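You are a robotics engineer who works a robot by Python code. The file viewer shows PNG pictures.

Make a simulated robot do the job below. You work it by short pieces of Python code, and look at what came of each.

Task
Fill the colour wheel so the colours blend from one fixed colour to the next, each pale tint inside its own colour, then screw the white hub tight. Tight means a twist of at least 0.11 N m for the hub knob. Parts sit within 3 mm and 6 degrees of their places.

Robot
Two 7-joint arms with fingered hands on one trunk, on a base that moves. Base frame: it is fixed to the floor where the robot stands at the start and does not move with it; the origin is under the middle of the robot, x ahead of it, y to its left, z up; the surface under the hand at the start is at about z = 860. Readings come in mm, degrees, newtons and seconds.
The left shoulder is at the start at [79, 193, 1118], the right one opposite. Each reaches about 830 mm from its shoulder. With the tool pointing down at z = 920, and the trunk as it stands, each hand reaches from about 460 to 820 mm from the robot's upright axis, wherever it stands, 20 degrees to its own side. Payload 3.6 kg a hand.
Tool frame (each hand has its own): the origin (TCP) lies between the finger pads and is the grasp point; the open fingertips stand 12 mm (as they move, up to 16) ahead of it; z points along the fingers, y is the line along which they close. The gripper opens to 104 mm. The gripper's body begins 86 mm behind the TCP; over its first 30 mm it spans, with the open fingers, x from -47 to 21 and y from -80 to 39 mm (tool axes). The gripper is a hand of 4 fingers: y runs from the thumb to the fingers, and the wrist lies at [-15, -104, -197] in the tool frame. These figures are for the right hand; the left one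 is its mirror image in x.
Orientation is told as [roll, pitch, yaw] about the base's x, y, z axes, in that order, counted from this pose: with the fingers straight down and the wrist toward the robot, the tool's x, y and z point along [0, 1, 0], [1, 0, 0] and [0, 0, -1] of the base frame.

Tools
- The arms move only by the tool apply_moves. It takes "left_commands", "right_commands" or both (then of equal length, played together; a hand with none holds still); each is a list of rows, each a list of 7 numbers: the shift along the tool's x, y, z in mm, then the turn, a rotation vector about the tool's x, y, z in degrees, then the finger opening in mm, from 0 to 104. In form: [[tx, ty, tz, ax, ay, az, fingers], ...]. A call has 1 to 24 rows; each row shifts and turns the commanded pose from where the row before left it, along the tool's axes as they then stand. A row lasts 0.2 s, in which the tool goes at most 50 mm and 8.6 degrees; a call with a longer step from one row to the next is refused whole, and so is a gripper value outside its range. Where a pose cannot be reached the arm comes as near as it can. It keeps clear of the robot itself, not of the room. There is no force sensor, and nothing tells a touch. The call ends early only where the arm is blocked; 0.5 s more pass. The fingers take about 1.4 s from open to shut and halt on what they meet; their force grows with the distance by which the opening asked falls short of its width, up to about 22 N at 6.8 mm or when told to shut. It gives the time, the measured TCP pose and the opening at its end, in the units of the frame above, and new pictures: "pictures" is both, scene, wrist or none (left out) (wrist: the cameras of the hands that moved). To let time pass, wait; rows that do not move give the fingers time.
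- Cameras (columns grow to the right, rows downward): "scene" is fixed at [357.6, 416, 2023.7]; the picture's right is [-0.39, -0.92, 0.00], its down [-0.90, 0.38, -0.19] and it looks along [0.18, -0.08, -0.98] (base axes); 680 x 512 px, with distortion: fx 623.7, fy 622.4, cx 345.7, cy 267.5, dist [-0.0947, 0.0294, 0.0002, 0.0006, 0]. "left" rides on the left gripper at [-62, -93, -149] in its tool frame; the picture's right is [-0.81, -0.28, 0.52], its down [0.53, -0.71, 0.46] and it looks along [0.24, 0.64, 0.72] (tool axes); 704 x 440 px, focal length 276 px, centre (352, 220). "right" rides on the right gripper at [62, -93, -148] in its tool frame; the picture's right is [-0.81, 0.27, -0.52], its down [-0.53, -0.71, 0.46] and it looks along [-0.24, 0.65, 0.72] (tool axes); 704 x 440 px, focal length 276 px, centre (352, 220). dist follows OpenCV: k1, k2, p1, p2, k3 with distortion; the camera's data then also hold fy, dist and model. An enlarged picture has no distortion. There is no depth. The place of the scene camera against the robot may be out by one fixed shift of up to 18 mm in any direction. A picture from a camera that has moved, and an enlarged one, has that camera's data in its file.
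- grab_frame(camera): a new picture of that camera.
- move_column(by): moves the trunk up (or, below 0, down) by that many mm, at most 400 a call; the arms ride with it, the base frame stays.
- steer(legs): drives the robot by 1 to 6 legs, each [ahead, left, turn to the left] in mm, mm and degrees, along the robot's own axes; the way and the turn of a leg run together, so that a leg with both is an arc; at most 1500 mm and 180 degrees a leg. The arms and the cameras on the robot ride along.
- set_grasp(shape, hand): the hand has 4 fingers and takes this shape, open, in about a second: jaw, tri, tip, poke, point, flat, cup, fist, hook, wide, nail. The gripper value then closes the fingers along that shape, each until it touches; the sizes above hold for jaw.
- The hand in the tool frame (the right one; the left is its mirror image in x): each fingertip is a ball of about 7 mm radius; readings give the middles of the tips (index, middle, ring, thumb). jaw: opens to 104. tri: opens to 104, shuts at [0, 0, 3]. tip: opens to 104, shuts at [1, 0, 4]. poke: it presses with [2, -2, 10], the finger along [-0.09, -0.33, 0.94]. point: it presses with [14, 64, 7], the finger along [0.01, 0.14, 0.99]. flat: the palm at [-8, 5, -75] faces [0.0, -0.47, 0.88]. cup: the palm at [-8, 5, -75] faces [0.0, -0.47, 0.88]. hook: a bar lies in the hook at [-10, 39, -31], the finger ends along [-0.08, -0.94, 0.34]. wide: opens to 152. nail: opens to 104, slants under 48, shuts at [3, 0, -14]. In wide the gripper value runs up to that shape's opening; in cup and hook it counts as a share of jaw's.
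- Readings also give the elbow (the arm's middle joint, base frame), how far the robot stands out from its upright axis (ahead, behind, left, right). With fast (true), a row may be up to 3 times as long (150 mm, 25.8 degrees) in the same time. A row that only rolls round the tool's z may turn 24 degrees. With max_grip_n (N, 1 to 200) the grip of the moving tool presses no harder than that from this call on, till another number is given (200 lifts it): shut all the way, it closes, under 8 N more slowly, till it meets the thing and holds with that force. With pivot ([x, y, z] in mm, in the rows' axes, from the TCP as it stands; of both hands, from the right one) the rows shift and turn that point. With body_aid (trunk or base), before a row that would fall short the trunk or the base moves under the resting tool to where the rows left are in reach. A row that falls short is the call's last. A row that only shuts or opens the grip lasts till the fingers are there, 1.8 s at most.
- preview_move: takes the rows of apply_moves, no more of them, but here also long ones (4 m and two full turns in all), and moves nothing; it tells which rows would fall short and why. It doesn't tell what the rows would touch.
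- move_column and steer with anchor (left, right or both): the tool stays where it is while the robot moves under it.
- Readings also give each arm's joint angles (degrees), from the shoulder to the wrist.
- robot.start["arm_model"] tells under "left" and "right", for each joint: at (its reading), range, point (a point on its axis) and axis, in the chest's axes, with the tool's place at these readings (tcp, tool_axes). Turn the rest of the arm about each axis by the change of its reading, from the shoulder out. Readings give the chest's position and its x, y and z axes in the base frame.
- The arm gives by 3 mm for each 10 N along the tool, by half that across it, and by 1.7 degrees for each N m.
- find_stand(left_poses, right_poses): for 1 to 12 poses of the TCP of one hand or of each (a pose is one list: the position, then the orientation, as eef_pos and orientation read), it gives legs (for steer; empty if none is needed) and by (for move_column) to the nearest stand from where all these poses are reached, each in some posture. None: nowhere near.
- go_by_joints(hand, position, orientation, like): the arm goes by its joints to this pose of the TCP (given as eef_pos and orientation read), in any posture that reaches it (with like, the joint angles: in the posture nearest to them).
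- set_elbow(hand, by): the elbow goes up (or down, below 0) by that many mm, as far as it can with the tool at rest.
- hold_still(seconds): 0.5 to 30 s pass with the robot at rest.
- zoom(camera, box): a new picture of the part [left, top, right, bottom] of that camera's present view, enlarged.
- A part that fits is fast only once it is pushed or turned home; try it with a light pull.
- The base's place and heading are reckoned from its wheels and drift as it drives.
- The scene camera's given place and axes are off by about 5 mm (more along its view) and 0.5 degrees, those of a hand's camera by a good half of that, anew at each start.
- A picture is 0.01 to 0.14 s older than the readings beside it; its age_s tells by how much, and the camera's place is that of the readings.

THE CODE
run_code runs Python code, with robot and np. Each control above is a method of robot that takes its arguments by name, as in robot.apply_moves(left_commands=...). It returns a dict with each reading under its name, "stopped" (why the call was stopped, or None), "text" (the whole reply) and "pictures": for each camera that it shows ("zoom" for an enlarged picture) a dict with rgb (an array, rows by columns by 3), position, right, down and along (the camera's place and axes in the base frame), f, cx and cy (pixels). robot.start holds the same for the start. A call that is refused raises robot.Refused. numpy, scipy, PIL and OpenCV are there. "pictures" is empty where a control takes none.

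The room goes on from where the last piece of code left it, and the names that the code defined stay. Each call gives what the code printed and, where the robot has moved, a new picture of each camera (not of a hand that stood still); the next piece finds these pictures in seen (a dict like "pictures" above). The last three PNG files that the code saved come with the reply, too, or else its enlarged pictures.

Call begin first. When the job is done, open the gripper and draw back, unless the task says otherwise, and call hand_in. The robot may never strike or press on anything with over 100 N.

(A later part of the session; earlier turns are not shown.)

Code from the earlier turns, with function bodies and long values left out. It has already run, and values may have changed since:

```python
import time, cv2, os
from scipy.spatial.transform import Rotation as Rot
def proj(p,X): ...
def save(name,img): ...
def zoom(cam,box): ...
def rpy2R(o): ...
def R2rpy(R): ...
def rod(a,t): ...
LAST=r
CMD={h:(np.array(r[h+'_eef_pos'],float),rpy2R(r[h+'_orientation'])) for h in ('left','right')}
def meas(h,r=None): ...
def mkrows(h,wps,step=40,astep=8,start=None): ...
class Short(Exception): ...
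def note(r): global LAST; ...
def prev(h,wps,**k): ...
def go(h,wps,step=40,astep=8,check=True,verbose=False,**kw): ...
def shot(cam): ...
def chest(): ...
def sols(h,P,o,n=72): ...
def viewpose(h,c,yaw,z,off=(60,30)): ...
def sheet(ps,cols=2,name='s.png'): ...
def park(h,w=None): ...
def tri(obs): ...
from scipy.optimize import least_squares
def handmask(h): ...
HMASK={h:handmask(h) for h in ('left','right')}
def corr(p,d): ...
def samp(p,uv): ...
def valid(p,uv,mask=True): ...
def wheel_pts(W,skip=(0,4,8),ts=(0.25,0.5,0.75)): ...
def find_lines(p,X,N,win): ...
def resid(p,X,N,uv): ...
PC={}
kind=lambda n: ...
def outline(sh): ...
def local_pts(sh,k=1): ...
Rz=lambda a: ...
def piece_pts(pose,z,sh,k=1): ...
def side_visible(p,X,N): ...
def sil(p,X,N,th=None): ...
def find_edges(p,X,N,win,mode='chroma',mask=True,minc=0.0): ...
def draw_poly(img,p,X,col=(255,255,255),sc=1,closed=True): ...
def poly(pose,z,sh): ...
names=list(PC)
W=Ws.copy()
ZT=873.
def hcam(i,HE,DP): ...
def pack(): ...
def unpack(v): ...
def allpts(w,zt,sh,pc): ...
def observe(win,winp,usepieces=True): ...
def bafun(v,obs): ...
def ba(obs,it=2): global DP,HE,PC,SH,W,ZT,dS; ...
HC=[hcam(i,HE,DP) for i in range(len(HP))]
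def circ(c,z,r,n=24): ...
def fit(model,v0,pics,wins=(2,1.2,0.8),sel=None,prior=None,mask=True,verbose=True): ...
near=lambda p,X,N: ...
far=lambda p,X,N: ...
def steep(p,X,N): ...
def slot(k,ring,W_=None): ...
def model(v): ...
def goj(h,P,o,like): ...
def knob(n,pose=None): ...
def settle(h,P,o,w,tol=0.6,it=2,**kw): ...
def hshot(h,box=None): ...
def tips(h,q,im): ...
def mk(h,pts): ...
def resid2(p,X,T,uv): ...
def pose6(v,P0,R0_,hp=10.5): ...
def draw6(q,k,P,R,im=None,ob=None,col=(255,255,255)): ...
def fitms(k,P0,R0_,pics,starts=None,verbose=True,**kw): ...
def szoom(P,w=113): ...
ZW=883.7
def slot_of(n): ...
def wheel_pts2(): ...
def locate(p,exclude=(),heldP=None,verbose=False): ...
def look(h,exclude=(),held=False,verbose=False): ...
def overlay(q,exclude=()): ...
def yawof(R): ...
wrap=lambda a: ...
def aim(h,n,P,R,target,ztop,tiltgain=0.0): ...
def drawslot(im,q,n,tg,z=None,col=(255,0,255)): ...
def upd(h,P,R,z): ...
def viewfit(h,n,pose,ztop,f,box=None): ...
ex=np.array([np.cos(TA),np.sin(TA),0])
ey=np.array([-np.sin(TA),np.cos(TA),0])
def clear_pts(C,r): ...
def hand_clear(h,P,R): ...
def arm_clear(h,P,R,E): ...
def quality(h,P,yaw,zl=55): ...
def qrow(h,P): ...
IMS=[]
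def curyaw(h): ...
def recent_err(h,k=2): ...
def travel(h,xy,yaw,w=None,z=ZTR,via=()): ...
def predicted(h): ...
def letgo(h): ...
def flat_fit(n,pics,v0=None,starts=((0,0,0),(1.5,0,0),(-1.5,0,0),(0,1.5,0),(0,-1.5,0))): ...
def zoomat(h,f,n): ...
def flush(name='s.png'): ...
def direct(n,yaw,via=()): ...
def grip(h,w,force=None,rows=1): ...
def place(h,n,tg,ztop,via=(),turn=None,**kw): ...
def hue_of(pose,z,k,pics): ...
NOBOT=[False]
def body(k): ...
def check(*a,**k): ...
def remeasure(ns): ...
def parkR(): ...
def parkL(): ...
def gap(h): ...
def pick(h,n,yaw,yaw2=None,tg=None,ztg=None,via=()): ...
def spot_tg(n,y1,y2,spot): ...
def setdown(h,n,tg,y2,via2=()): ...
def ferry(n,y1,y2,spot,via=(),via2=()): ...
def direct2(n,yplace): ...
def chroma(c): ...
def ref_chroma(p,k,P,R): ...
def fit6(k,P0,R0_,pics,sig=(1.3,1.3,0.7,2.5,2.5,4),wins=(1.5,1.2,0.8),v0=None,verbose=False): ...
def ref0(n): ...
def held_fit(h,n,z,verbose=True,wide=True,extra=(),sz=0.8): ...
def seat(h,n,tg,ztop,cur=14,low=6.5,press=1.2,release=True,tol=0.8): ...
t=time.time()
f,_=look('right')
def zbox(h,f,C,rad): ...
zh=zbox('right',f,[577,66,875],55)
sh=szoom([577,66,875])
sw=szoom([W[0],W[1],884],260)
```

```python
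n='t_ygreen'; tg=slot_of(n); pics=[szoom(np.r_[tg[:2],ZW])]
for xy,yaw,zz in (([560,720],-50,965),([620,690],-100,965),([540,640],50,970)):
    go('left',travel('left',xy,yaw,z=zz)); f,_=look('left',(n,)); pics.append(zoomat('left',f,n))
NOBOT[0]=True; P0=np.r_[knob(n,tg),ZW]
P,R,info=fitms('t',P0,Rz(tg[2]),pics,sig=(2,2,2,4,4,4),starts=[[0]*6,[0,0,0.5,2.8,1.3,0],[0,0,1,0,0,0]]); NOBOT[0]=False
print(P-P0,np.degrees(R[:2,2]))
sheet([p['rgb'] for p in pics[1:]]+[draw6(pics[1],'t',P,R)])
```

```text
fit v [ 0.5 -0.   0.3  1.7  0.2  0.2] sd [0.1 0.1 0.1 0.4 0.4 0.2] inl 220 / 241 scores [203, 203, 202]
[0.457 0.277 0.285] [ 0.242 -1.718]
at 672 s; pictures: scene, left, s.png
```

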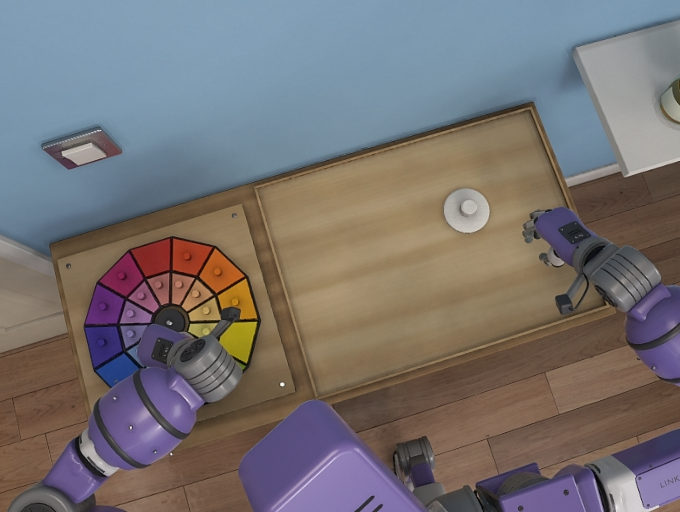

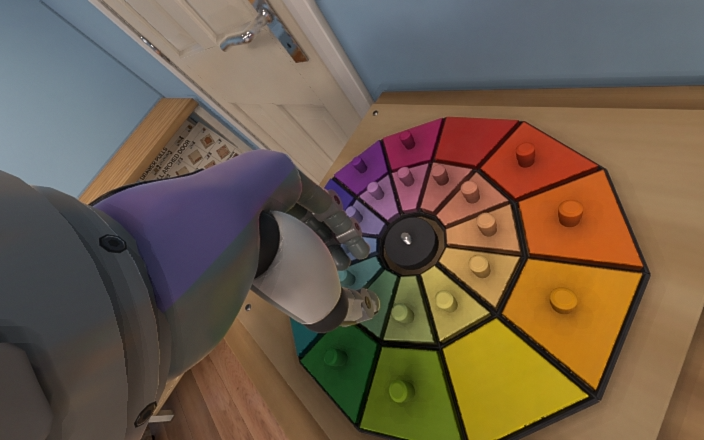

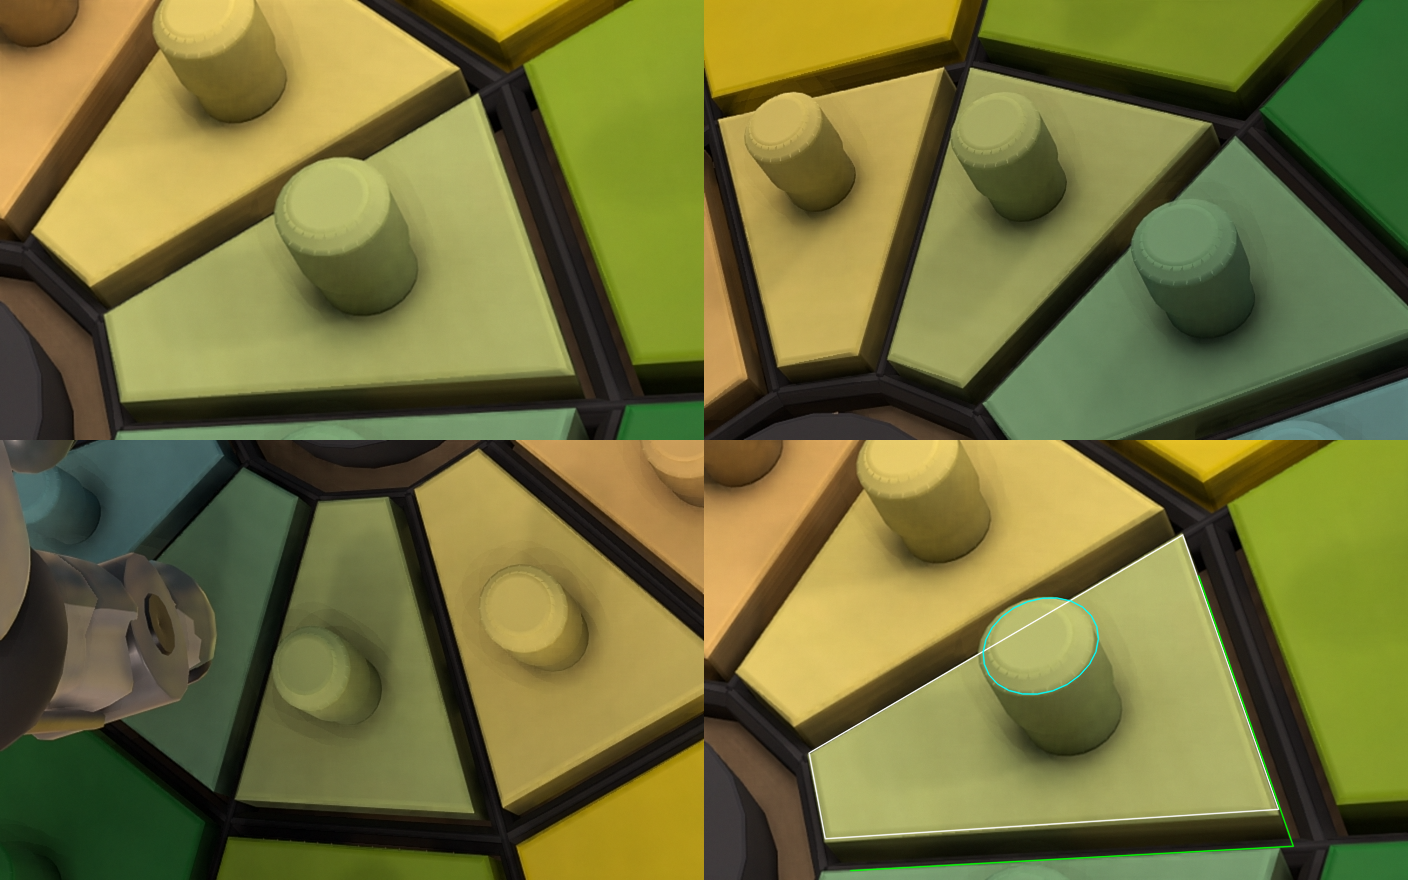

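```python
h='left'; yaw=5; o=[0,0,yaw]; K=knob(n); G=K-1.3*rpy2R(o)[:2,1]; zg=ZW+14
go(h,travel(h,G,yaw,25)); go(h,[(np.r_[G,zg+24],o,25,20)])
f,z=look(h,(n,)); e=0.5*(z['tcp'][0]-CMD[h][0])+0.5*recent_err(h,1)
go(h,[(np.r_[G,zg]-e,o,25,8)],check=False,verbose=True); print(meas(h)[0]-np.r_[G,zg])
grip(h,0); print(gap(h))
a=np.radians(tg[2]); out=np.array([np.cos(a),np.sin(a),0]); Pc=CMD[h][0].copy()
go(h,[(Pc+1.2*out+[0,0,-0.5],o,0),(Pc+1.2*out+[0,0,-1.8],o,0),(Pc+0.8*out+[0,0,-1.8],o,0)],check=False,verbose=True)
letgo(h)
go('left',travel('left',[560,850],-40,z=1010)); check(['t_ygreen','t_yellow','t_green'],show=False)
```

```text
left at [531.9 631.5 898.1] [0. 0. 5.] err [ 0.4 -0.6  0.6] [-0.1 -0.3  0.3] w 22.4 q [123.1, 71.4, -97.4, 135.2, 49.4, -77.5, 80.6]
[1.249 0.012 1.   ]
20.1
left at [531.1 631.2 896.3] [0. 0. 5.] err [-1.3 -0.8  1.7] [-0.1 -0.4  0.4] w 4.1 q [122.9, 71.5, -97.4, 135.5, 49.1, -77.6, 81.0]
CHECK t_ygreen off [-0.4  0.1  0.5] yaw 0.4 tilt [ 1.5 -2.8] inl 123 / 124 2
CHECK t_yellow off [0.2 0.4 0.2] yaw -0.1 tilt [ 1.1 -1.8] inl 109 / 128 2
CHECK t_green off [ 0.5 -0.5 -0.1] yaw 0.2 tilt [-0.4 -0.6] inl 127 / 132 2
at 683 s; pictures: scene, left, 1286_zoom.png, 1287_zoom.png, 1288_zoom.png
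```

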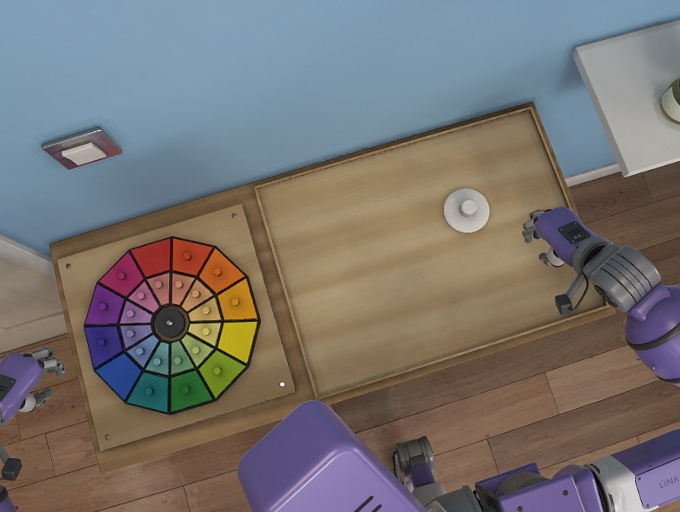

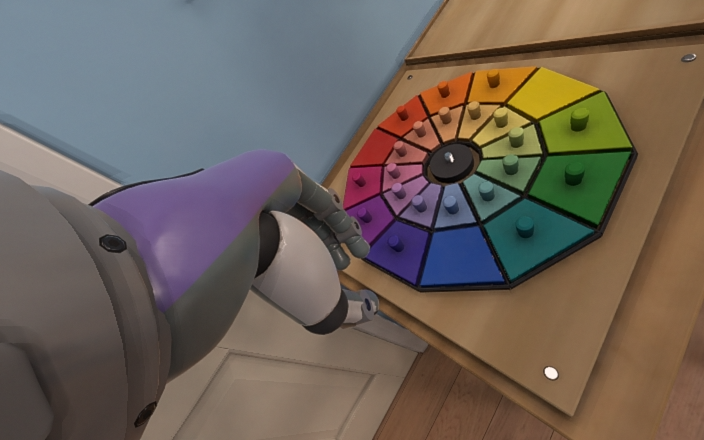

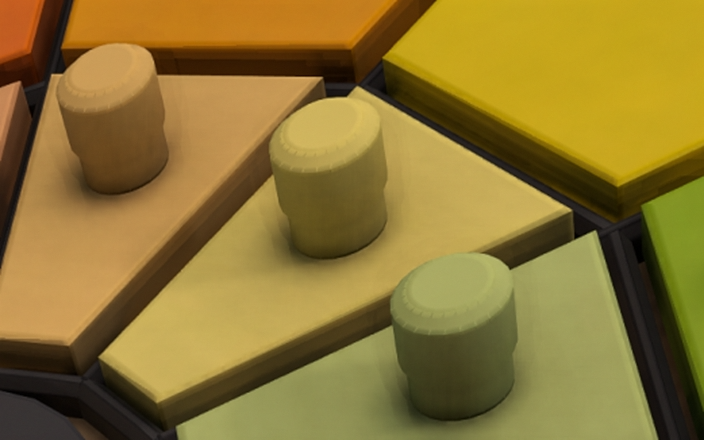

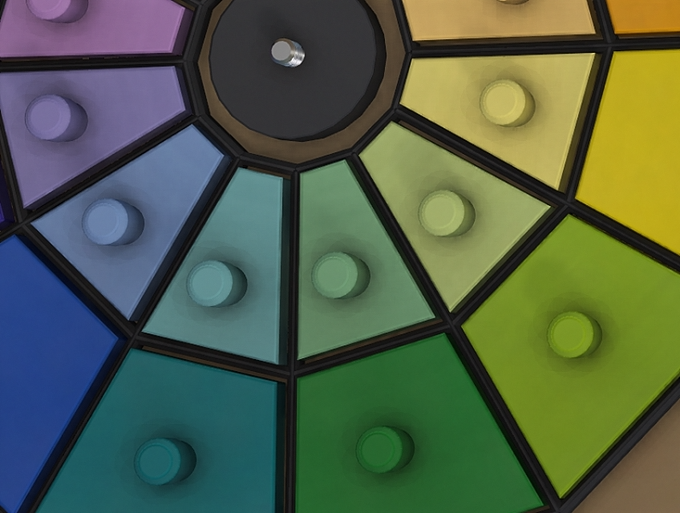

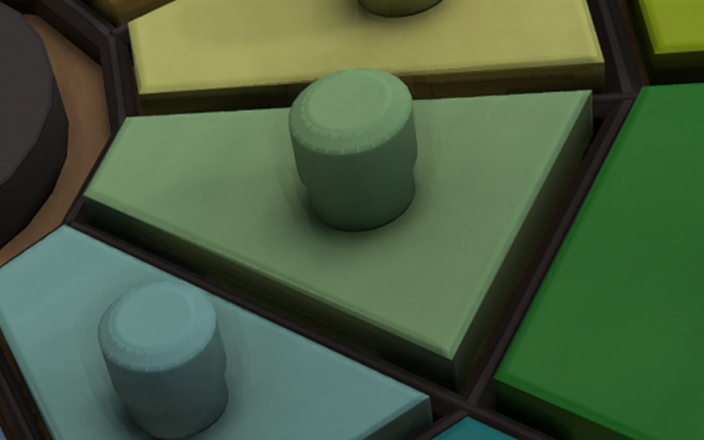

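```python
pics=[zh,sh]+[HC[i] for i in (10,11,15,7,8)]
print('rim top'); v=fit(lambda v:circ(v[:2],v[2],v[3],72),[577.5,66.4,868.3,44],[zh,sh],wins=(1.2,0.8),sel=lambda p,X,N:np.ones(len(X),bool)); HUB=v[:2].copy()
near2=lambda p,X,N:((p['position']-X)*N).sum(1)/(p['position']-X)[:,2]>0.3
print('rim bottom'); fit(lambda v:circ(HUB,v[0],44,72),[865.3],[zh],wins=(1.2,0.8),sel=near2)
print('chamfer low'); fit(lambda v:circ(HUB,v[0],v[1],48),[892,15],[zh,sh],wins=(1.5,0.8),sel=lambda p,X,N:np.ones(len(X),bool))
print('top'); fit(lambda v:circ(HUB,v[0],v[1],48),[895,12],[zh,sh],wins=(1.5,0.8),sel=lambda p,X,N:np.ones(len(X),bool))
ims=[]
for p in (zh,sh):
    im=p['rgb'].copy()
    for zz,r,c in ((868.3,44,(255,0,0)),(874.3,15,(0,255,0)),(892.3,15,(0,0,255)),(895.3,12,(255,0,255))): draw_poly(im,p,circ(HUB,zz,r,48)[0],c)
    ims.append(im if p is zh else cv2.resize(im[44:469],(704,440)))
g=sh['rgb'].astype(float).mean(2); hp=g-cv2.GaussianBlur(g,(0,0),12); hp=cv2.GaussianBlur(hp,(0,0),1.5)
ims.append(cv2.resize(np.repeat(np.clip(128+hp*25,0,255).astype(np.uint8)[44:469,:,None],3,2),(704,440)))
sheet(ims)
```

```text
rim top
[577.64  66.35 868.17  44.03] 144 0.23
rim bottom
[864.63] 22 0.25
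chamfer low
[893.75  15.02] 69 0.07
top
[897.05  12.  ] 70 0.13
at 683 s; pictures: s.png
```

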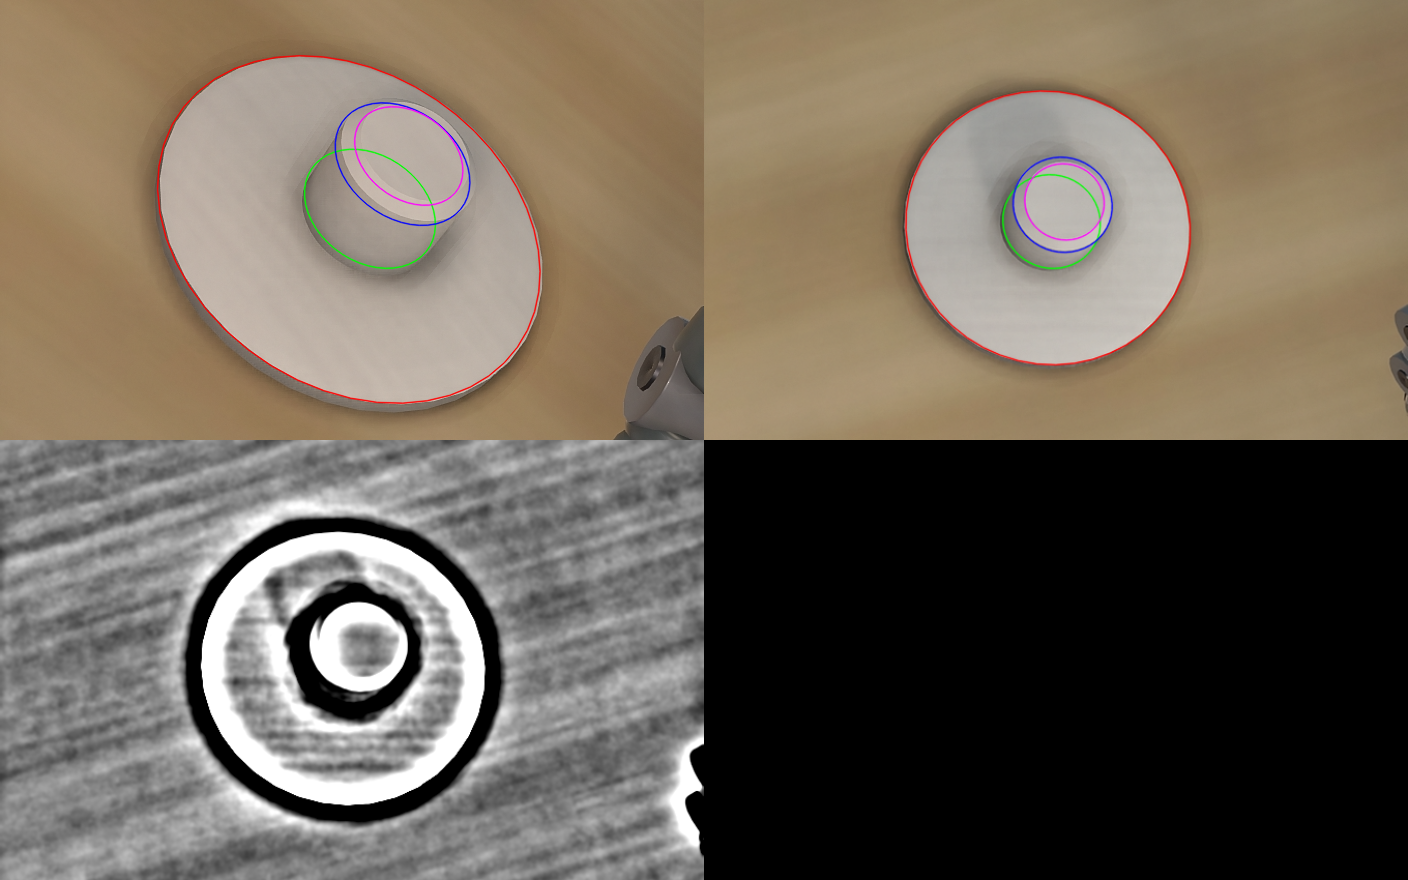

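```python
ZH0=865.1
def hub_pts():
    a=[circ((0,0),3.05,44,90),circ((0,0),0.1,44,90),circ((0,0),28.7,15,40),circ((0,0),32,12,36)]
    return np.concatenate([x[0] for x in a]),np.concatenate([x[1] for x in a]),np.concatenate([np.full(len(x[0]),i) for i,x in enumerate(a)])
def hub_pose(v,P0):
    R=Rot.from_rotvec(np.radians([v[3],v[4],0])).as_matrix(); return P0+[0,0,20]+v[:3]-R[:,2]*20,R
def hub_fit1(P0,pics,v0,sig,wins=(1.5,1.0,0.7)):
    Xl,Nl,lv=hub_pts(); Tl=np.c_[-Nl[:,1],Nl[:,0],Nl[:,2]]; v=np.array(v0,float)
    for win in wins:
        P,R=hub_pose(v,P0); X=Xl@R.T+P; N=Nl@R.T; ob=[]
        for p in pics:
            d=p['position']-X; sv=(d*N).sum(1)/(d@R[:,2])
            kk=np.where((lv==0)|((lv==1)&(sv>0.3)))[0]; i,uv=find_edges(p,X[kk],N[kk],win); ii=kk[i]
            k2=np.where(((lv==2)&(sv>0.05))|((lv==3)&(sv>-0.3)))[0]; i2,uv2=find_edges(p,X[k2],N[k2],min(win,1.0),mask=not p.get('own',False)); ii=np.r_[ii,k2[i2]]; uv=np.r_[uv,uv2]
            if len(ii):
                dn=proj(p,X[ii]+N[ii])-proj(p,X[ii]); c=samp(p,(uv-1.0*dn*np.where(lv[ii]==1,0.5,1)[:,None])[None])[0]
                ok=(np.linalg.norm(chroma(c)-[.352,.333,.315],axis=1)<0.05)&((lv[ii]==1)|(c.mean(1)>70)); ii,uv=ii[ok],uv[ok]
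            ob.append((p,ii,uv))
        def res(u):
            P,R=hub_pose(u,P0); X=Xl@R.T+P; T=Tl@R.T
            return np.concatenate([resid2(p,X[i],T[i]*0.3,uv) for p,i,uv in ob if len(i)]+[np.zeros(0)])
        def f(u):
            r=res(u); return np.r_[np.sign(r)*np.sqrt(np.log1p((r/0.25)**2))*0.7,u/np.array(sig)]
        s=least_squares(f,v,max_nfev=15); v=s.x
    r=res(v); P,R=hub_pose(v,P0)
    return P,R,dict(v=v,sd=np.sqrt(np.diag(np.linalg.inv(s.jac.T@s.jac))),inl=int((abs(r)<0.35).sum()),n=len(r),ob=ob,score=np.exp(-0.5*(r/0.25)**2).sum()-0.5*((v/np.array(sig))**2).sum())
def hub_fit(P0,pics,sig=(2,2,1,3,3),starts=None,verbose=True):
    if starts is None: starts=[[x,y,0,0,0] for x in (-2,0,2) for y in (-2,0,2)]
    res=sorted([hub_fit1(np.array(P0,float),pics,s,sig) for s in starts],key=lambda r:-r[2]['score']); P,R,i=res[0]
    if verbose: print(' hub',P.round(2),'tilt',np.degrees(R[:2,2]).round(1),'sd',i['sd'].round(1),'inl',i['inl'],[len(o[1]) for o in i['ob']],[int(r[2]['score']) for r in res[:4]])
    return res[0]
def hub_draw(p,P,R,ob=None):
    im=p['rgb'].copy()
    for zz,r in ((3.05,44),(28.7,15),(32,12)): draw_poly(im,p,circ((0,0),zz,r,60)[0]@R.T+P,(0,200,255))
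    if ob is not None:
        for u in ob: cv2.circle(im,(int(u[0]),int(u[1])),1,(255,0,0),-1)
    return im if im.shape[0]==440 else cv2.resize(im[44:469],(704,440))
HMH=np.array([(0,160),(90,192),(200,158),(270,140),(305,165),(347,200),(362,225),(373,250),(362,262),(345,272),(345,290),(378,290),(386,312),(372,328),(346,334),(330,340),(305,332),(258,300),(238,345),(178,405),(168,440),(0,440)])
HMASK['lefth']=mk('left',HMH); HMASK['righth']=mk('right',HMH)
def hublook(h,held=True):
    f,z=look(h,(),held); z['hand']=h+'h'; return f,z
h='right'; yaw=0; o=[0,0,yaw]; G=HUB-1.0*rpy2R(o)[:2,1]; zg=888.6
go(h,travel(h,G,yaw,46,z=960)); go(h,[(np.r_[G,zg+30],o,46,20)])
e=recent_err(h,2); go(h,[(np.r_[G,zg]-e,o,46,8)],check=False,verbose=True); print(meas(h)[0]-np.r_[G,zg])
grip(h,0); print(gap(h),LAST['right_width'],LAST['right_fingertips'])
Pc=CMD[h][0]; go(h,[(Pc+[0,0,10],o,0,5),(Pc+[0,0,30],o,0,10)],check=False)
z=hshot(h,[234,205,414,345]); z['hand']='righth'; z['own']=True; Pt,Rt=z['tcp']
P,R,info=hub_fit(Pt+Rt@[0,1,23.5],[z]); sheet([z['rgb'],hub_draw(z,P,R,info['ob'][0][2])])
```

```text
right at [577.3  66.2 885.8] [0. 0. 0.] err [ 1.  -0.   2.2] [-0.2 -0.   0.2] w 45.0 q [108.6, 70.2, -80.3, 104.0, 65.5, -56.5, 33.5]
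[ 1.663 -0.151 -0.6  ]
37.3 22.8 [[9.3, 17.4, 3.9], [-8.0, 14.2, 3.5], [-24.3, -5.3, -65.1], [-0.2, -21.5, 3.0]]
 hub [573.68  65.   896.85] tilt [ 0.4 -0.7] sd [0.2 0.1 0.4 0.4 0.2] inl 79 [88] [68, 52, 48, 41]
at 691 s; pictures: scene, right, s.png
```

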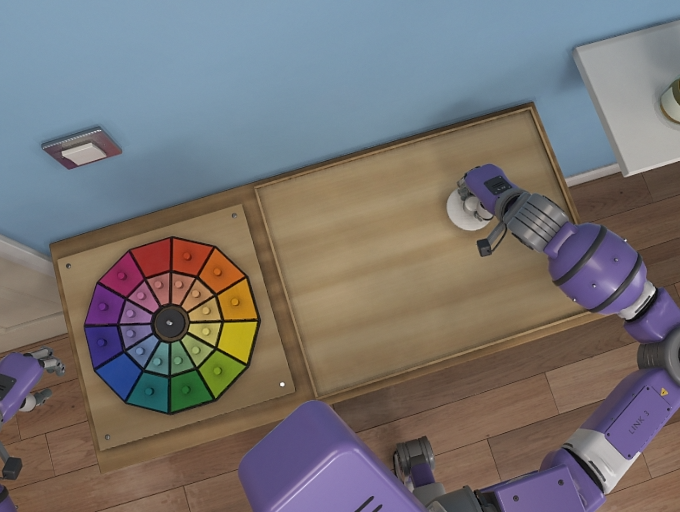

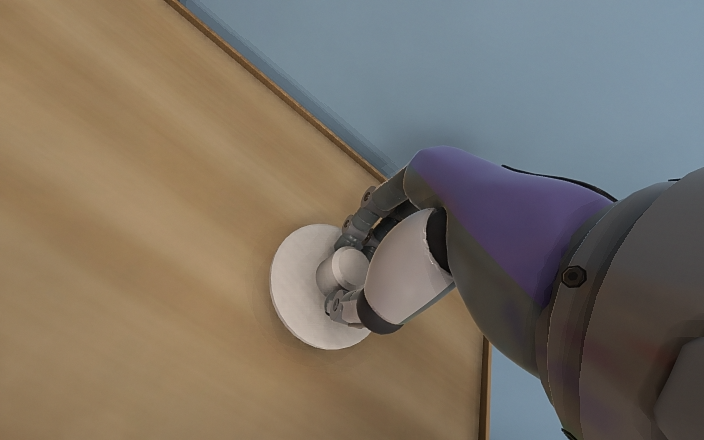

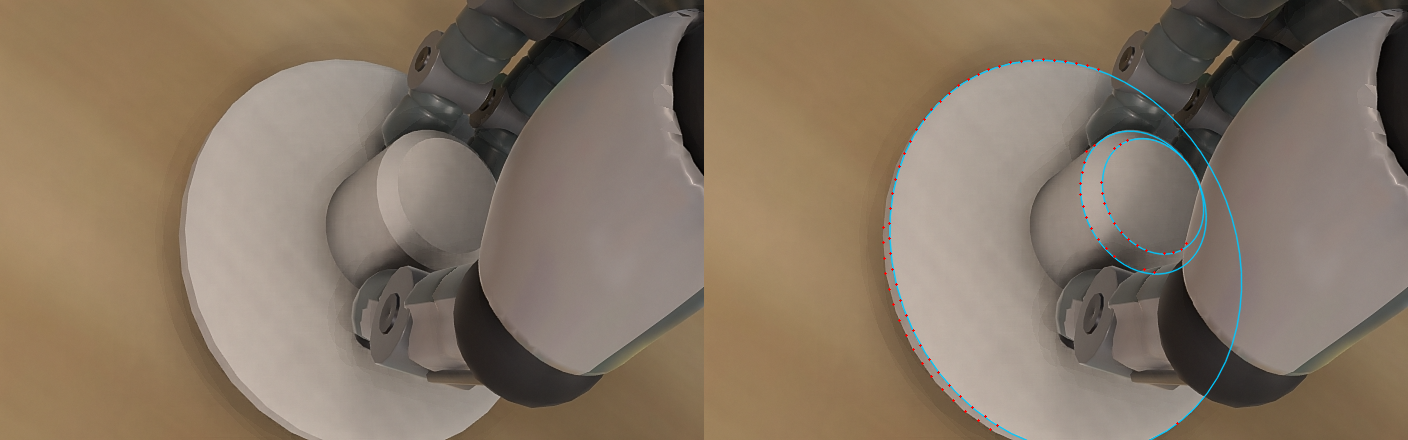

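```python
print(Rt.T@(P-Pt))
HS=(530*ex+390*ey)[:2]; o=[0,0,45]
go(h,travel(h,HS,45,z=945),step=32); go(h,[(np.r_[HS,898],o,0,12)],verbose=True)
e=recent_err(h,2); go(h,[(np.r_[HS,887.6-e[2]],o,0,4)],verbose=True)
grip(h,44); Pc=CMD[h][0]; go(h,[(Pc+[0,0,30],o,44,12),(Pc+[0,0,65],o,44,20)],check=False); parkR()
s=szoom(np.r_[HS,875]); P,R,info=hub_fit(np.r_[HS,ZH0],[s],sig=(5,5,0.1,0.2,0.2),starts=[[x,y,0,0,0] for x in (-4,-2,0,2,4) for y in (-4,-2,0,2,4)])
HUB=P[:2].copy(); IMS.append(hub_draw(s,P,R,info['ob'][0][2])); assert info['inl']>80
h='left'; yaw=-20; o=[0,0,yaw]; G=HUB-0.0*rpy2R(o)[:2,1]; zg=888.6
go(h,travel(h,G,yaw,46,z=960)); go(h,[(np.r_[G,zg+30],o,46,20)])
e=recent_err(h,2); go(h,[(np.r_[G,zg]-e,o,46,8)],check=False,verbose=True); print(meas(h)[0]-np.r_[G,zg])
BX=[290,200,475,360]
f,z=hublook(h,False); IMS.append(hub_draw(z,P,R)); print(z['tcp'][0]-np.r_[G,zg]); flush()
```

```text
[ 0.181 -3.061 21.644]
right at [570.2 328.4 898. ] [ 0.  0. 45.] err [ 0.  -0.7  1.6] [0.2 0.1 0.1] w 21.5 q [110.4, 44.1, -80.4, 107.2, 75.2, -57.7, 13.2]
right at [570.2 328.4 885.6] [ 0.  0. 45.] err [-0.5  1.4  0.2] [ 0.2 -0.1  0.1] w 21.4 q [110.7, 44.0, -82.5, 106.9, 74.5, -55.7, 13.6]
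 hub [566.67 328.39 865.11] tilt [ 0. -0.] sd [0.1 0.  0.1 0.1 0.1] inl 135 [135] [132, 132, 132, 132]
left at [566.4 328.1 887.6] [  0.   0. -20.] err [-0.1 -0.4  0.7] [ 0.1 -0.1  0.2] w 45.4 q [119.6, 19.0, -93.6, 105.0, 50.8, -76.6, 77.9]
[-0.369 -0.686 -0.4  ]
[-0.501 -2.379 -2.085]
at 707 s; pictures: scene, right, left, s.png
```

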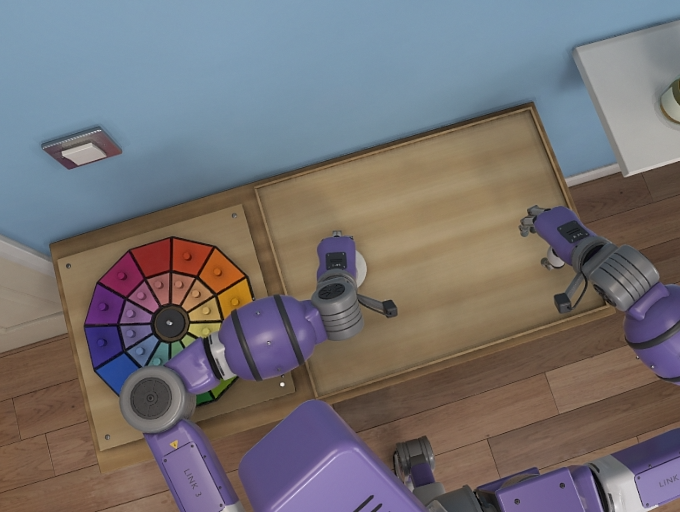

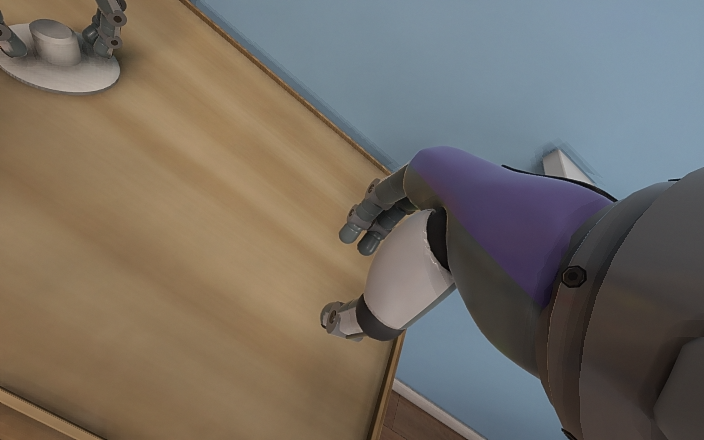

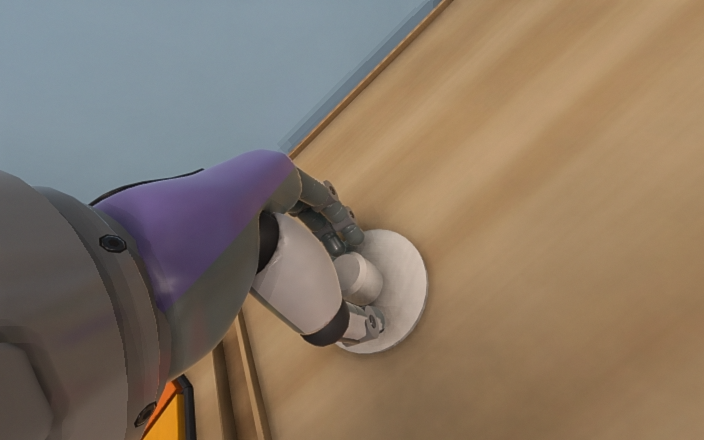

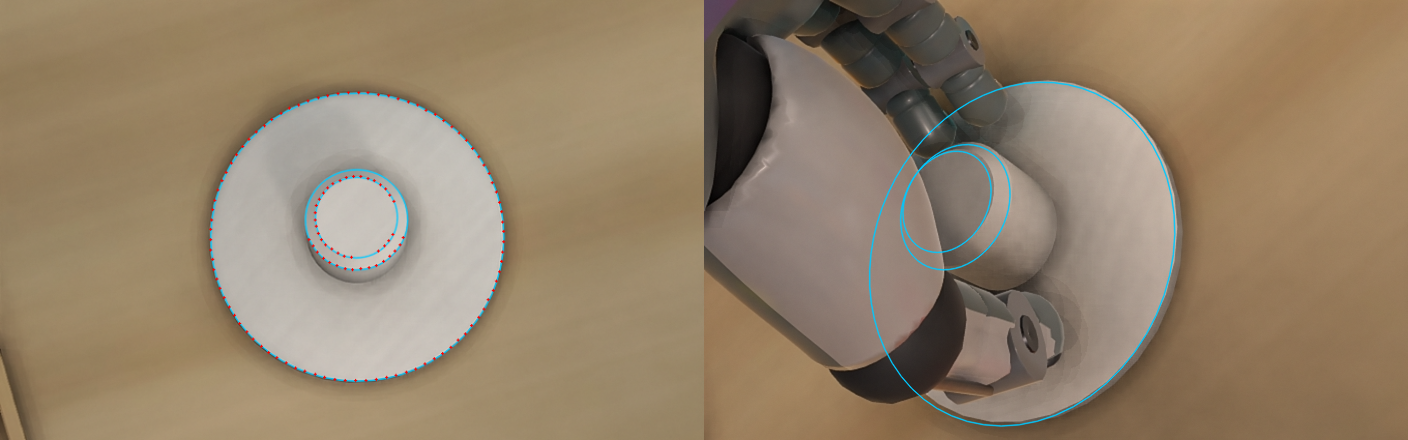

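```python
Pc=CMD[h][0]; go(h,[(Pc+[0,1.0,0.8],o,46)],check=False)
grip(h,0); print(gap(h),LAST['left_width'],LAST['left_fingertips'])
Pc=CMD[h][0]; go(h,[(Pc+[0,0,10],o,0,5),(Pc+[0,0,30],o,0,10)],check=False)
f,z=hublook(h); Pt,Rt=z['tcp']; P,R,info=hub_fit(Pt+Rt@[0,0,23],[z],starts=[[x,y,0,0,0] for x in (-3,-1,1,3) for y in (-3,-1,1,3)]); HH=Rt.T@(P-Pt); print('in hand',HH); assert info['inl']>40
STUD=np.array([598.02,659.55]); ZS=896.6; ZB_=884.2
yaw=20; o=[0,0,yaw]; Pn=np.r_[STUD,ZS+14]-rpy2R(o)@HH
go(h,travel(h,Pn[:2],yaw,z=955)+[(Pn,o,0,8)],step=32,verbose=True)
go('right',travel('right',[540,300],60,w=24,z=950),verbose=True)
def hub_all(P0,starts=None,right=True,show=True,held=True,sig=(2,2,1.5,3,3)):
    f,z=hublook('left',held); pics=[z,szoom(np.array(P0)+[0,0,10])]
    if right:
        fr,_=look('right'); zr=zbox('right',fr,np.array(P0)+[0,0,10],62); pics.append(zr)
    P,R,info=hub_fit(P0,pics,starts=starts,sig=sig); Pt,Rt=z['tcp']; print('  from stud',(P-np.r_[STUD,ZB_]).round(2),'in hand',(Rt.T@(P-Pt)).round(1))
    if show: IMS.extend([hub_draw(p,P,R,o_[2]) for p,o_ in zip(pics,info['ob'])])
    return P,R,info,pics
P,R,info,pics=hub_all(np.r_[STUD,ZS+14]); flush()
```

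```text
37.15 23.3 [[-8.6, 15.5, 4.1], [9.3, 17.8, 4.3], [25.4, -5.9, -64.8], [0.3, -20.5, 2.9]]
 hub [565.47 330.76 896.86] tilt [1.5 0.8] sd [0.1 0.1 0.3 0.3 0.4] inl 80 [92] [69, 68, 68, 53]
in hand [ 1.511 -0.191 22.852]
left at [598.7 658.2 933.5] [ 0.  0. 20.] err [-1.3  0.4  1.4] [-0.1  0.1  0.2] w 21.4 q [124.2, 64.5, -90.3, 119.8, 55.5, -85.8, 82.4]
right at [540. 300. 950.] [ 0.  0. 60.] err [-1.4  1.1  1.1] [0.2 0.1 0.1] w 23.4 q [115.3, 50.2, -76.9, 108.4, 94.7, -62.5, -9.3]
 hub [597.01 660.32 911.59] tilt [ 0.8 -1.3] sd [0.1 0.1 0.1 0.1 0.1] inl 193 [85, 48, 97] [176, 174, 173, 173]
  from stud [-1.01  0.77 27.39] in hand [ 2.8 -0.1 22.6]
at 717 s; pictures: scene, right, left, s.png
```

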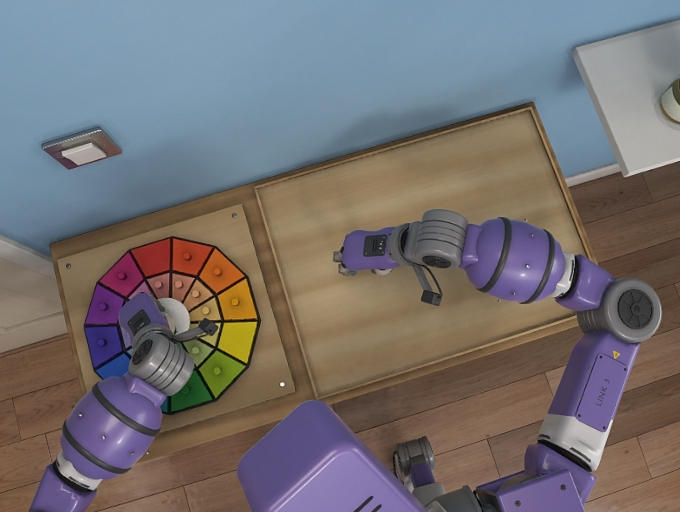

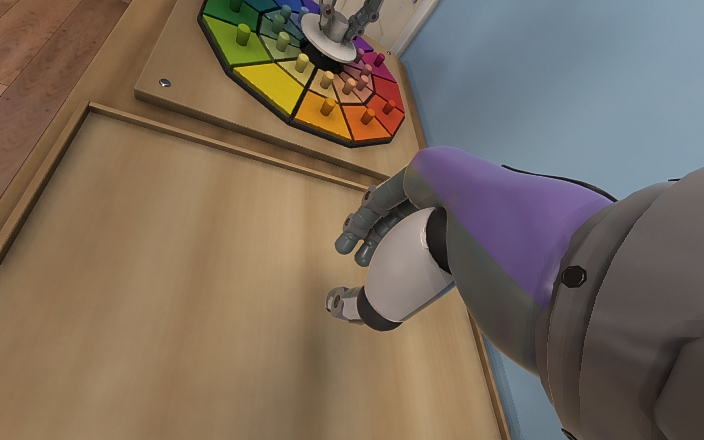

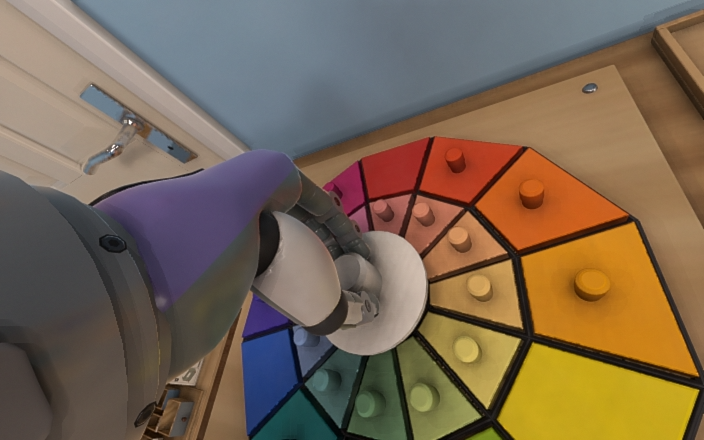

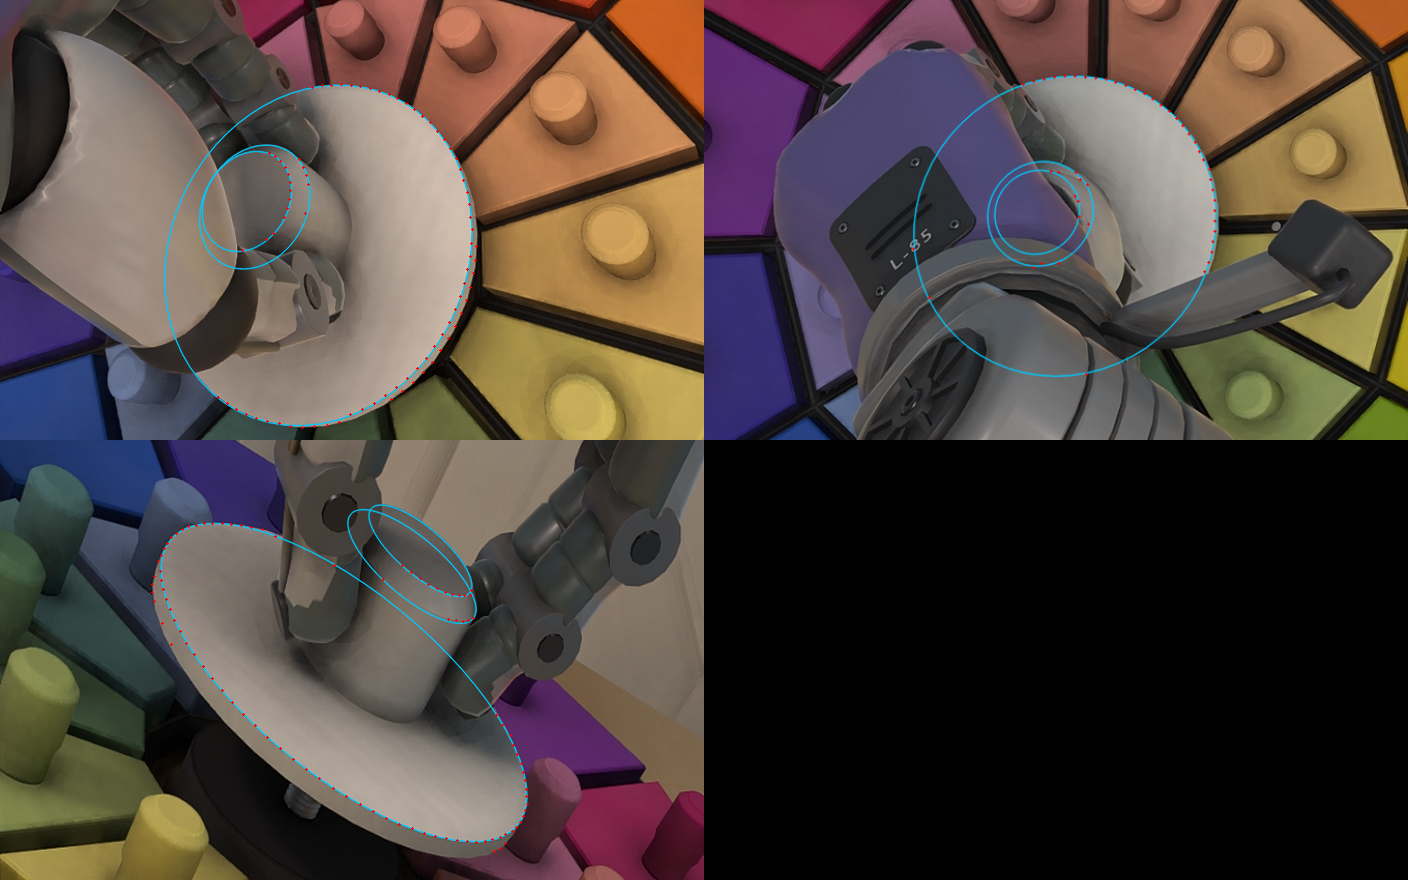

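```python
def hub_to(P,R,zt,g=0.7,step=3,gxy=1.0):
    Pc,Rc=CMD['left']; D=Rot.from_rotvec(np.cross(R[:,2],[0,0,1])*g).as_matrix()
    T=np.r_[P[:2]+gxy*(STUD-P[:2]),zt]
    go('left',[(T+D@(Pc-P),R2rpy(D@Rc),0,step)],check=False,verbose=True)
ST1=[[0]*5,[1,0,0,0,0],[-1,0,0,0,0],[0,1,0,0,0],[0,-1,0,0,0],[0,0,1.5,0,0],[0,0,-1.5,0,0]]
hub_to(P,R,ZS+3); P,R,info,pics=hub_all(np.r_[STUD,ZS+3],starts=ST1,show=False)
for _ in range(3):
    if np.linalg.norm(P[:2]-STUD)<0.5: break
    hub_to(P,R,ZS+2,gxy=0.8,g=0.5); P,R,info,pics=hub_all(np.r_[STUD,ZS+2],starts=ST1,show=False)
assert np.linalg.norm(P[:2]-STUD)<0.8
hub_to(P,R,ZS-2.5,g=0,gxy=0.6,step=2); P,R,info,pics=hub_all(np.r_[STUD,ZS-1.5],starts=ST1); flush()
```

```text
left at [599.5 657.8 921.5] [-1.  -0.2 20. ] err [-0.2 -0.9  0.4] [-0.  -0.1  0.3] w 21.4 q [122.0, 65.1, -91.0, 120.1, 53.0, -83.3, 83.9]
 hub [597.7  659.06 898.9 ] tilt [ 0.2 -0.2] sd [0.1 0.1 0.1 0.1 0.1] inl 206 [87, 51, 98] [190, 189, 189, 189]
  from stud [-0.32 -0.49 14.7 ] in hand [ 2.8 -0.2 22.8]
left at [599.7 658.2 921.2] [-1.2 -0.3 20. ] err [-0.4 -1.5  0.7] [ 0.1 -0.   0.3] w 21.4 q [122.0, 65.1, -91.0, 120.1, 53.0, -83.3, 83.9]
 hub [597.57 659.3  898.86] tilt [ 0.1 -0.3] sd [0.1 0.1 0.1 0.1 0.1] inl 203 [82, 51, 101] [185, 185, 185, 184]
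  from stud [-0.45 -0.25 14.66] in hand [ 2.8 -0.1 22.8]
left at [600.1 658.5 921. ] [-1.3 -0.3 20. ] err [-0.7  0.2  0.7] [0.2 0.  0.3] w 21.4 q [121.8, 65.2, -91.0, 120.0, 52.9, -83.1, 83.8]
 hub [598.1  660.34 898.23] tilt [ 0.1 -0.3] sd [0.1 0.1 0.1 0.1 0.1] inl 211 [88, 49, 98] [185, 185, 185, 185]
  from stud [ 0.08  0.79 14.03] in hand [ 2.9 -0.1 23.1]
left at [600.  657.9 921.3] [-1.5 -0.3 20. ] err [-1.4 -0.2  0.2] [-0.1  0.3  0.2] w 21.4 q [121.8, 65.3, -90.8, 120.0, 53.4, -83.0, 83.8]
 hub [597.63 659.69 898.34] tilt [ 0.2 -0.2] sd [0.1 0.1 0.1 0.1 0.1] inl 204 [87, 50, 94] [185, 185, 185, 185]
  from stud [-0.39  0.14 14.14] in hand [ 2.8 -0.1 22.9]
left at [600.2 657.8 917.1] [-1.5 -0.3 20. ] err [-0.  -0.1 -0.2] [-0.1  0.3  0.2] w 21.4 q [121.2, 65.1, -91.0, 119.7, 52.8, -82.5, 84.0]
 hub [598.38 659.11 894.54] tilt [ 0.4 -0. ] sd [0.1 0.1 0.1 0.1 0.1] inl 212 [80, 47, 102] [191, 190, 190, 190]
  from stud [ 0.36 -0.44 10.34] in hand [ 2.9 -0.2 22.8]
at 720 s; pictures: scene, left, s.png
```

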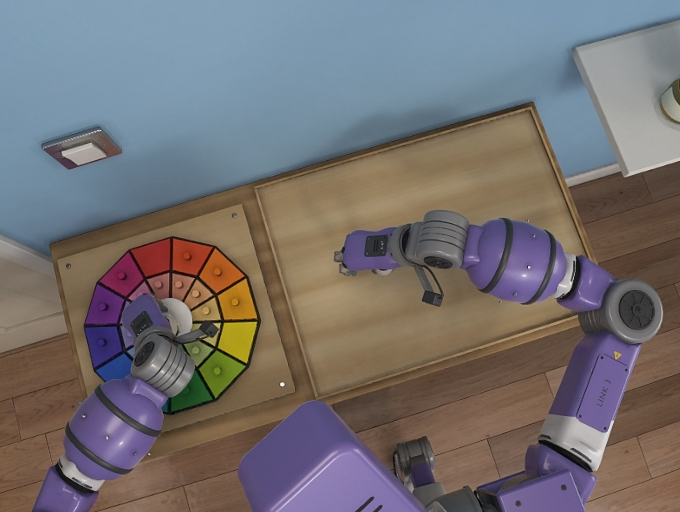

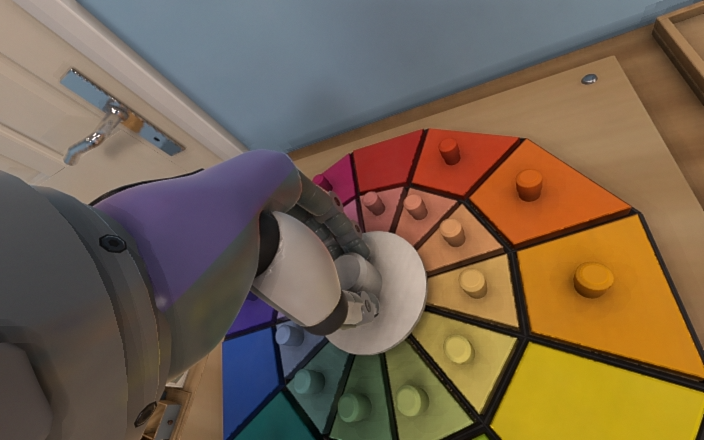

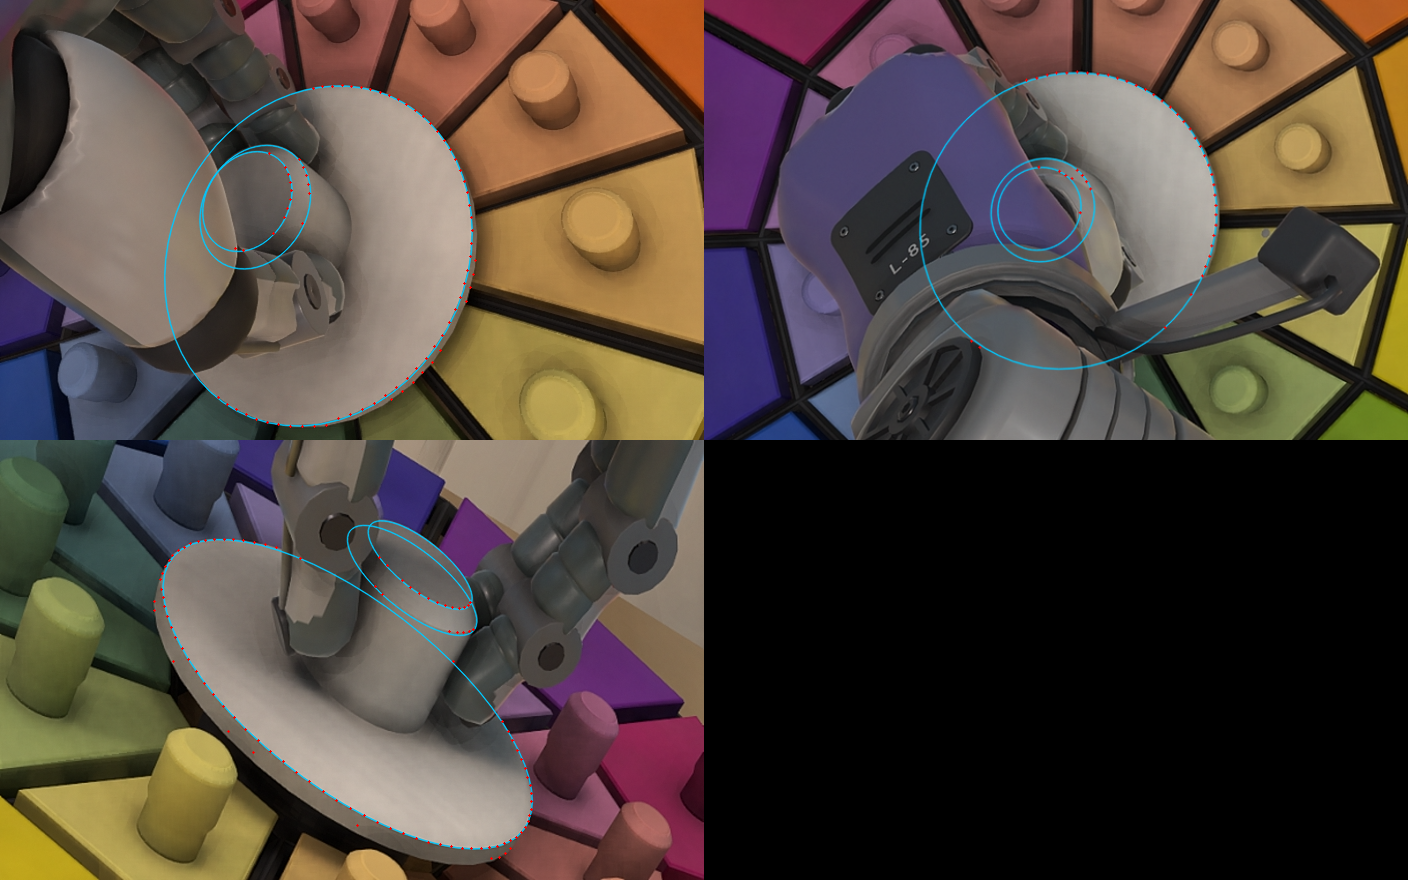

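```python
for i in range(6):
    Pc,Rc=CMD['left']; z0=P[2]
    go('left',[(Pc+[0,0,-2],R2rpy(Rc),0,2)],check=False,verbose=True)
    P,R,info,pics=hub_all(np.r_[STUD,z0-1],starts=ST1,show=False)
    lag=P[2]+22.6-CMD['left'][0][2]; print('   lag',lag.round(2))
    if lag>1.6: break
IMS.extend([hub_draw(p,P,R,o_[2]) for p,o_ in zip(pics,info['ob'])]); flush()
```

```text
left at [600.2 657.8 915.1] [-1.5 -0.3 20. ] err [-0.4 -1.6 -0.3] [-0.1  0.3  0.2] w 21.3 q [121.0, 65.1, -91.1, 119.7, 52.5, -82.3, 84.1]
 hub [598.46 659.21 892.41] tilt [ 0.7 -0.3] sd [0.1 0.1 0.1 0.1 0.1] inl 209 [78, 47, 99] [190, 189, 189, 189]
  from stud [ 0.44 -0.34  8.21] in hand [ 3.  -0.3 22.7]
   lag -0.09
left at [600.2 657.8 913.1] [-1.5 -0.3 20. ] err [-0.1 -1.4 -0. ] [-0.1  0.3  0.2] w 21.3 q [120.7, 65.2, -91.2, 119.8, 52.3, -82.1, 84.3]
 hub [597.96 659.5  890.03] tilt [-0.  -0.1] sd [0.1 0.1 0.1 0.1 0.1] inl 206 [80, 47, 95] [193, 193, 193, 192]
  from stud [-0.06 -0.05  5.83] in hand [ 3.1 -0.2 23. ]
   lag -0.48
left at [600.2 657.8 911.1] [-1.5 -0.3 20. ] err [-0.5 -1.6  1.6] [0.  0.2 0.2] w 21.2 q [120.6, 65.2, -91.1, 119.9, 52.1, -82.2, 84.5]
 hub [597.98 659.49 889.99] tilt [-0.  -0.2] sd [0.1 0.1 0.1 0.1 0.1] inl 201 [74, 50, 94] [188, 187, 187, 187]
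  from stud [-0.04 -0.06  5.79] in hand [ 3.   0.  22.5]
   lag 1.49
left at [600.2 657.8 909.1] [-1.5 -0.3 20. ] err [-1.1 -0.2  3.3] [0.  0.3 0.1] w 22.9 q [120.5, 65.2, -91.2, 119.9, 51.9, -82.0, 84.5]
 hub [598.   659.51 889.99] tilt [-0.  -0.2] sd [0.1 0.1 0.1 0.1 0.1] inl 211 [78, 52, 96] [193, 193, 192, 192]
  from stud [-0.02 -0.04  5.79] in hand [ 3.1  0.1 21.8]
   lag 3.49
at 722 s; pictures: scene, left, s.png
```

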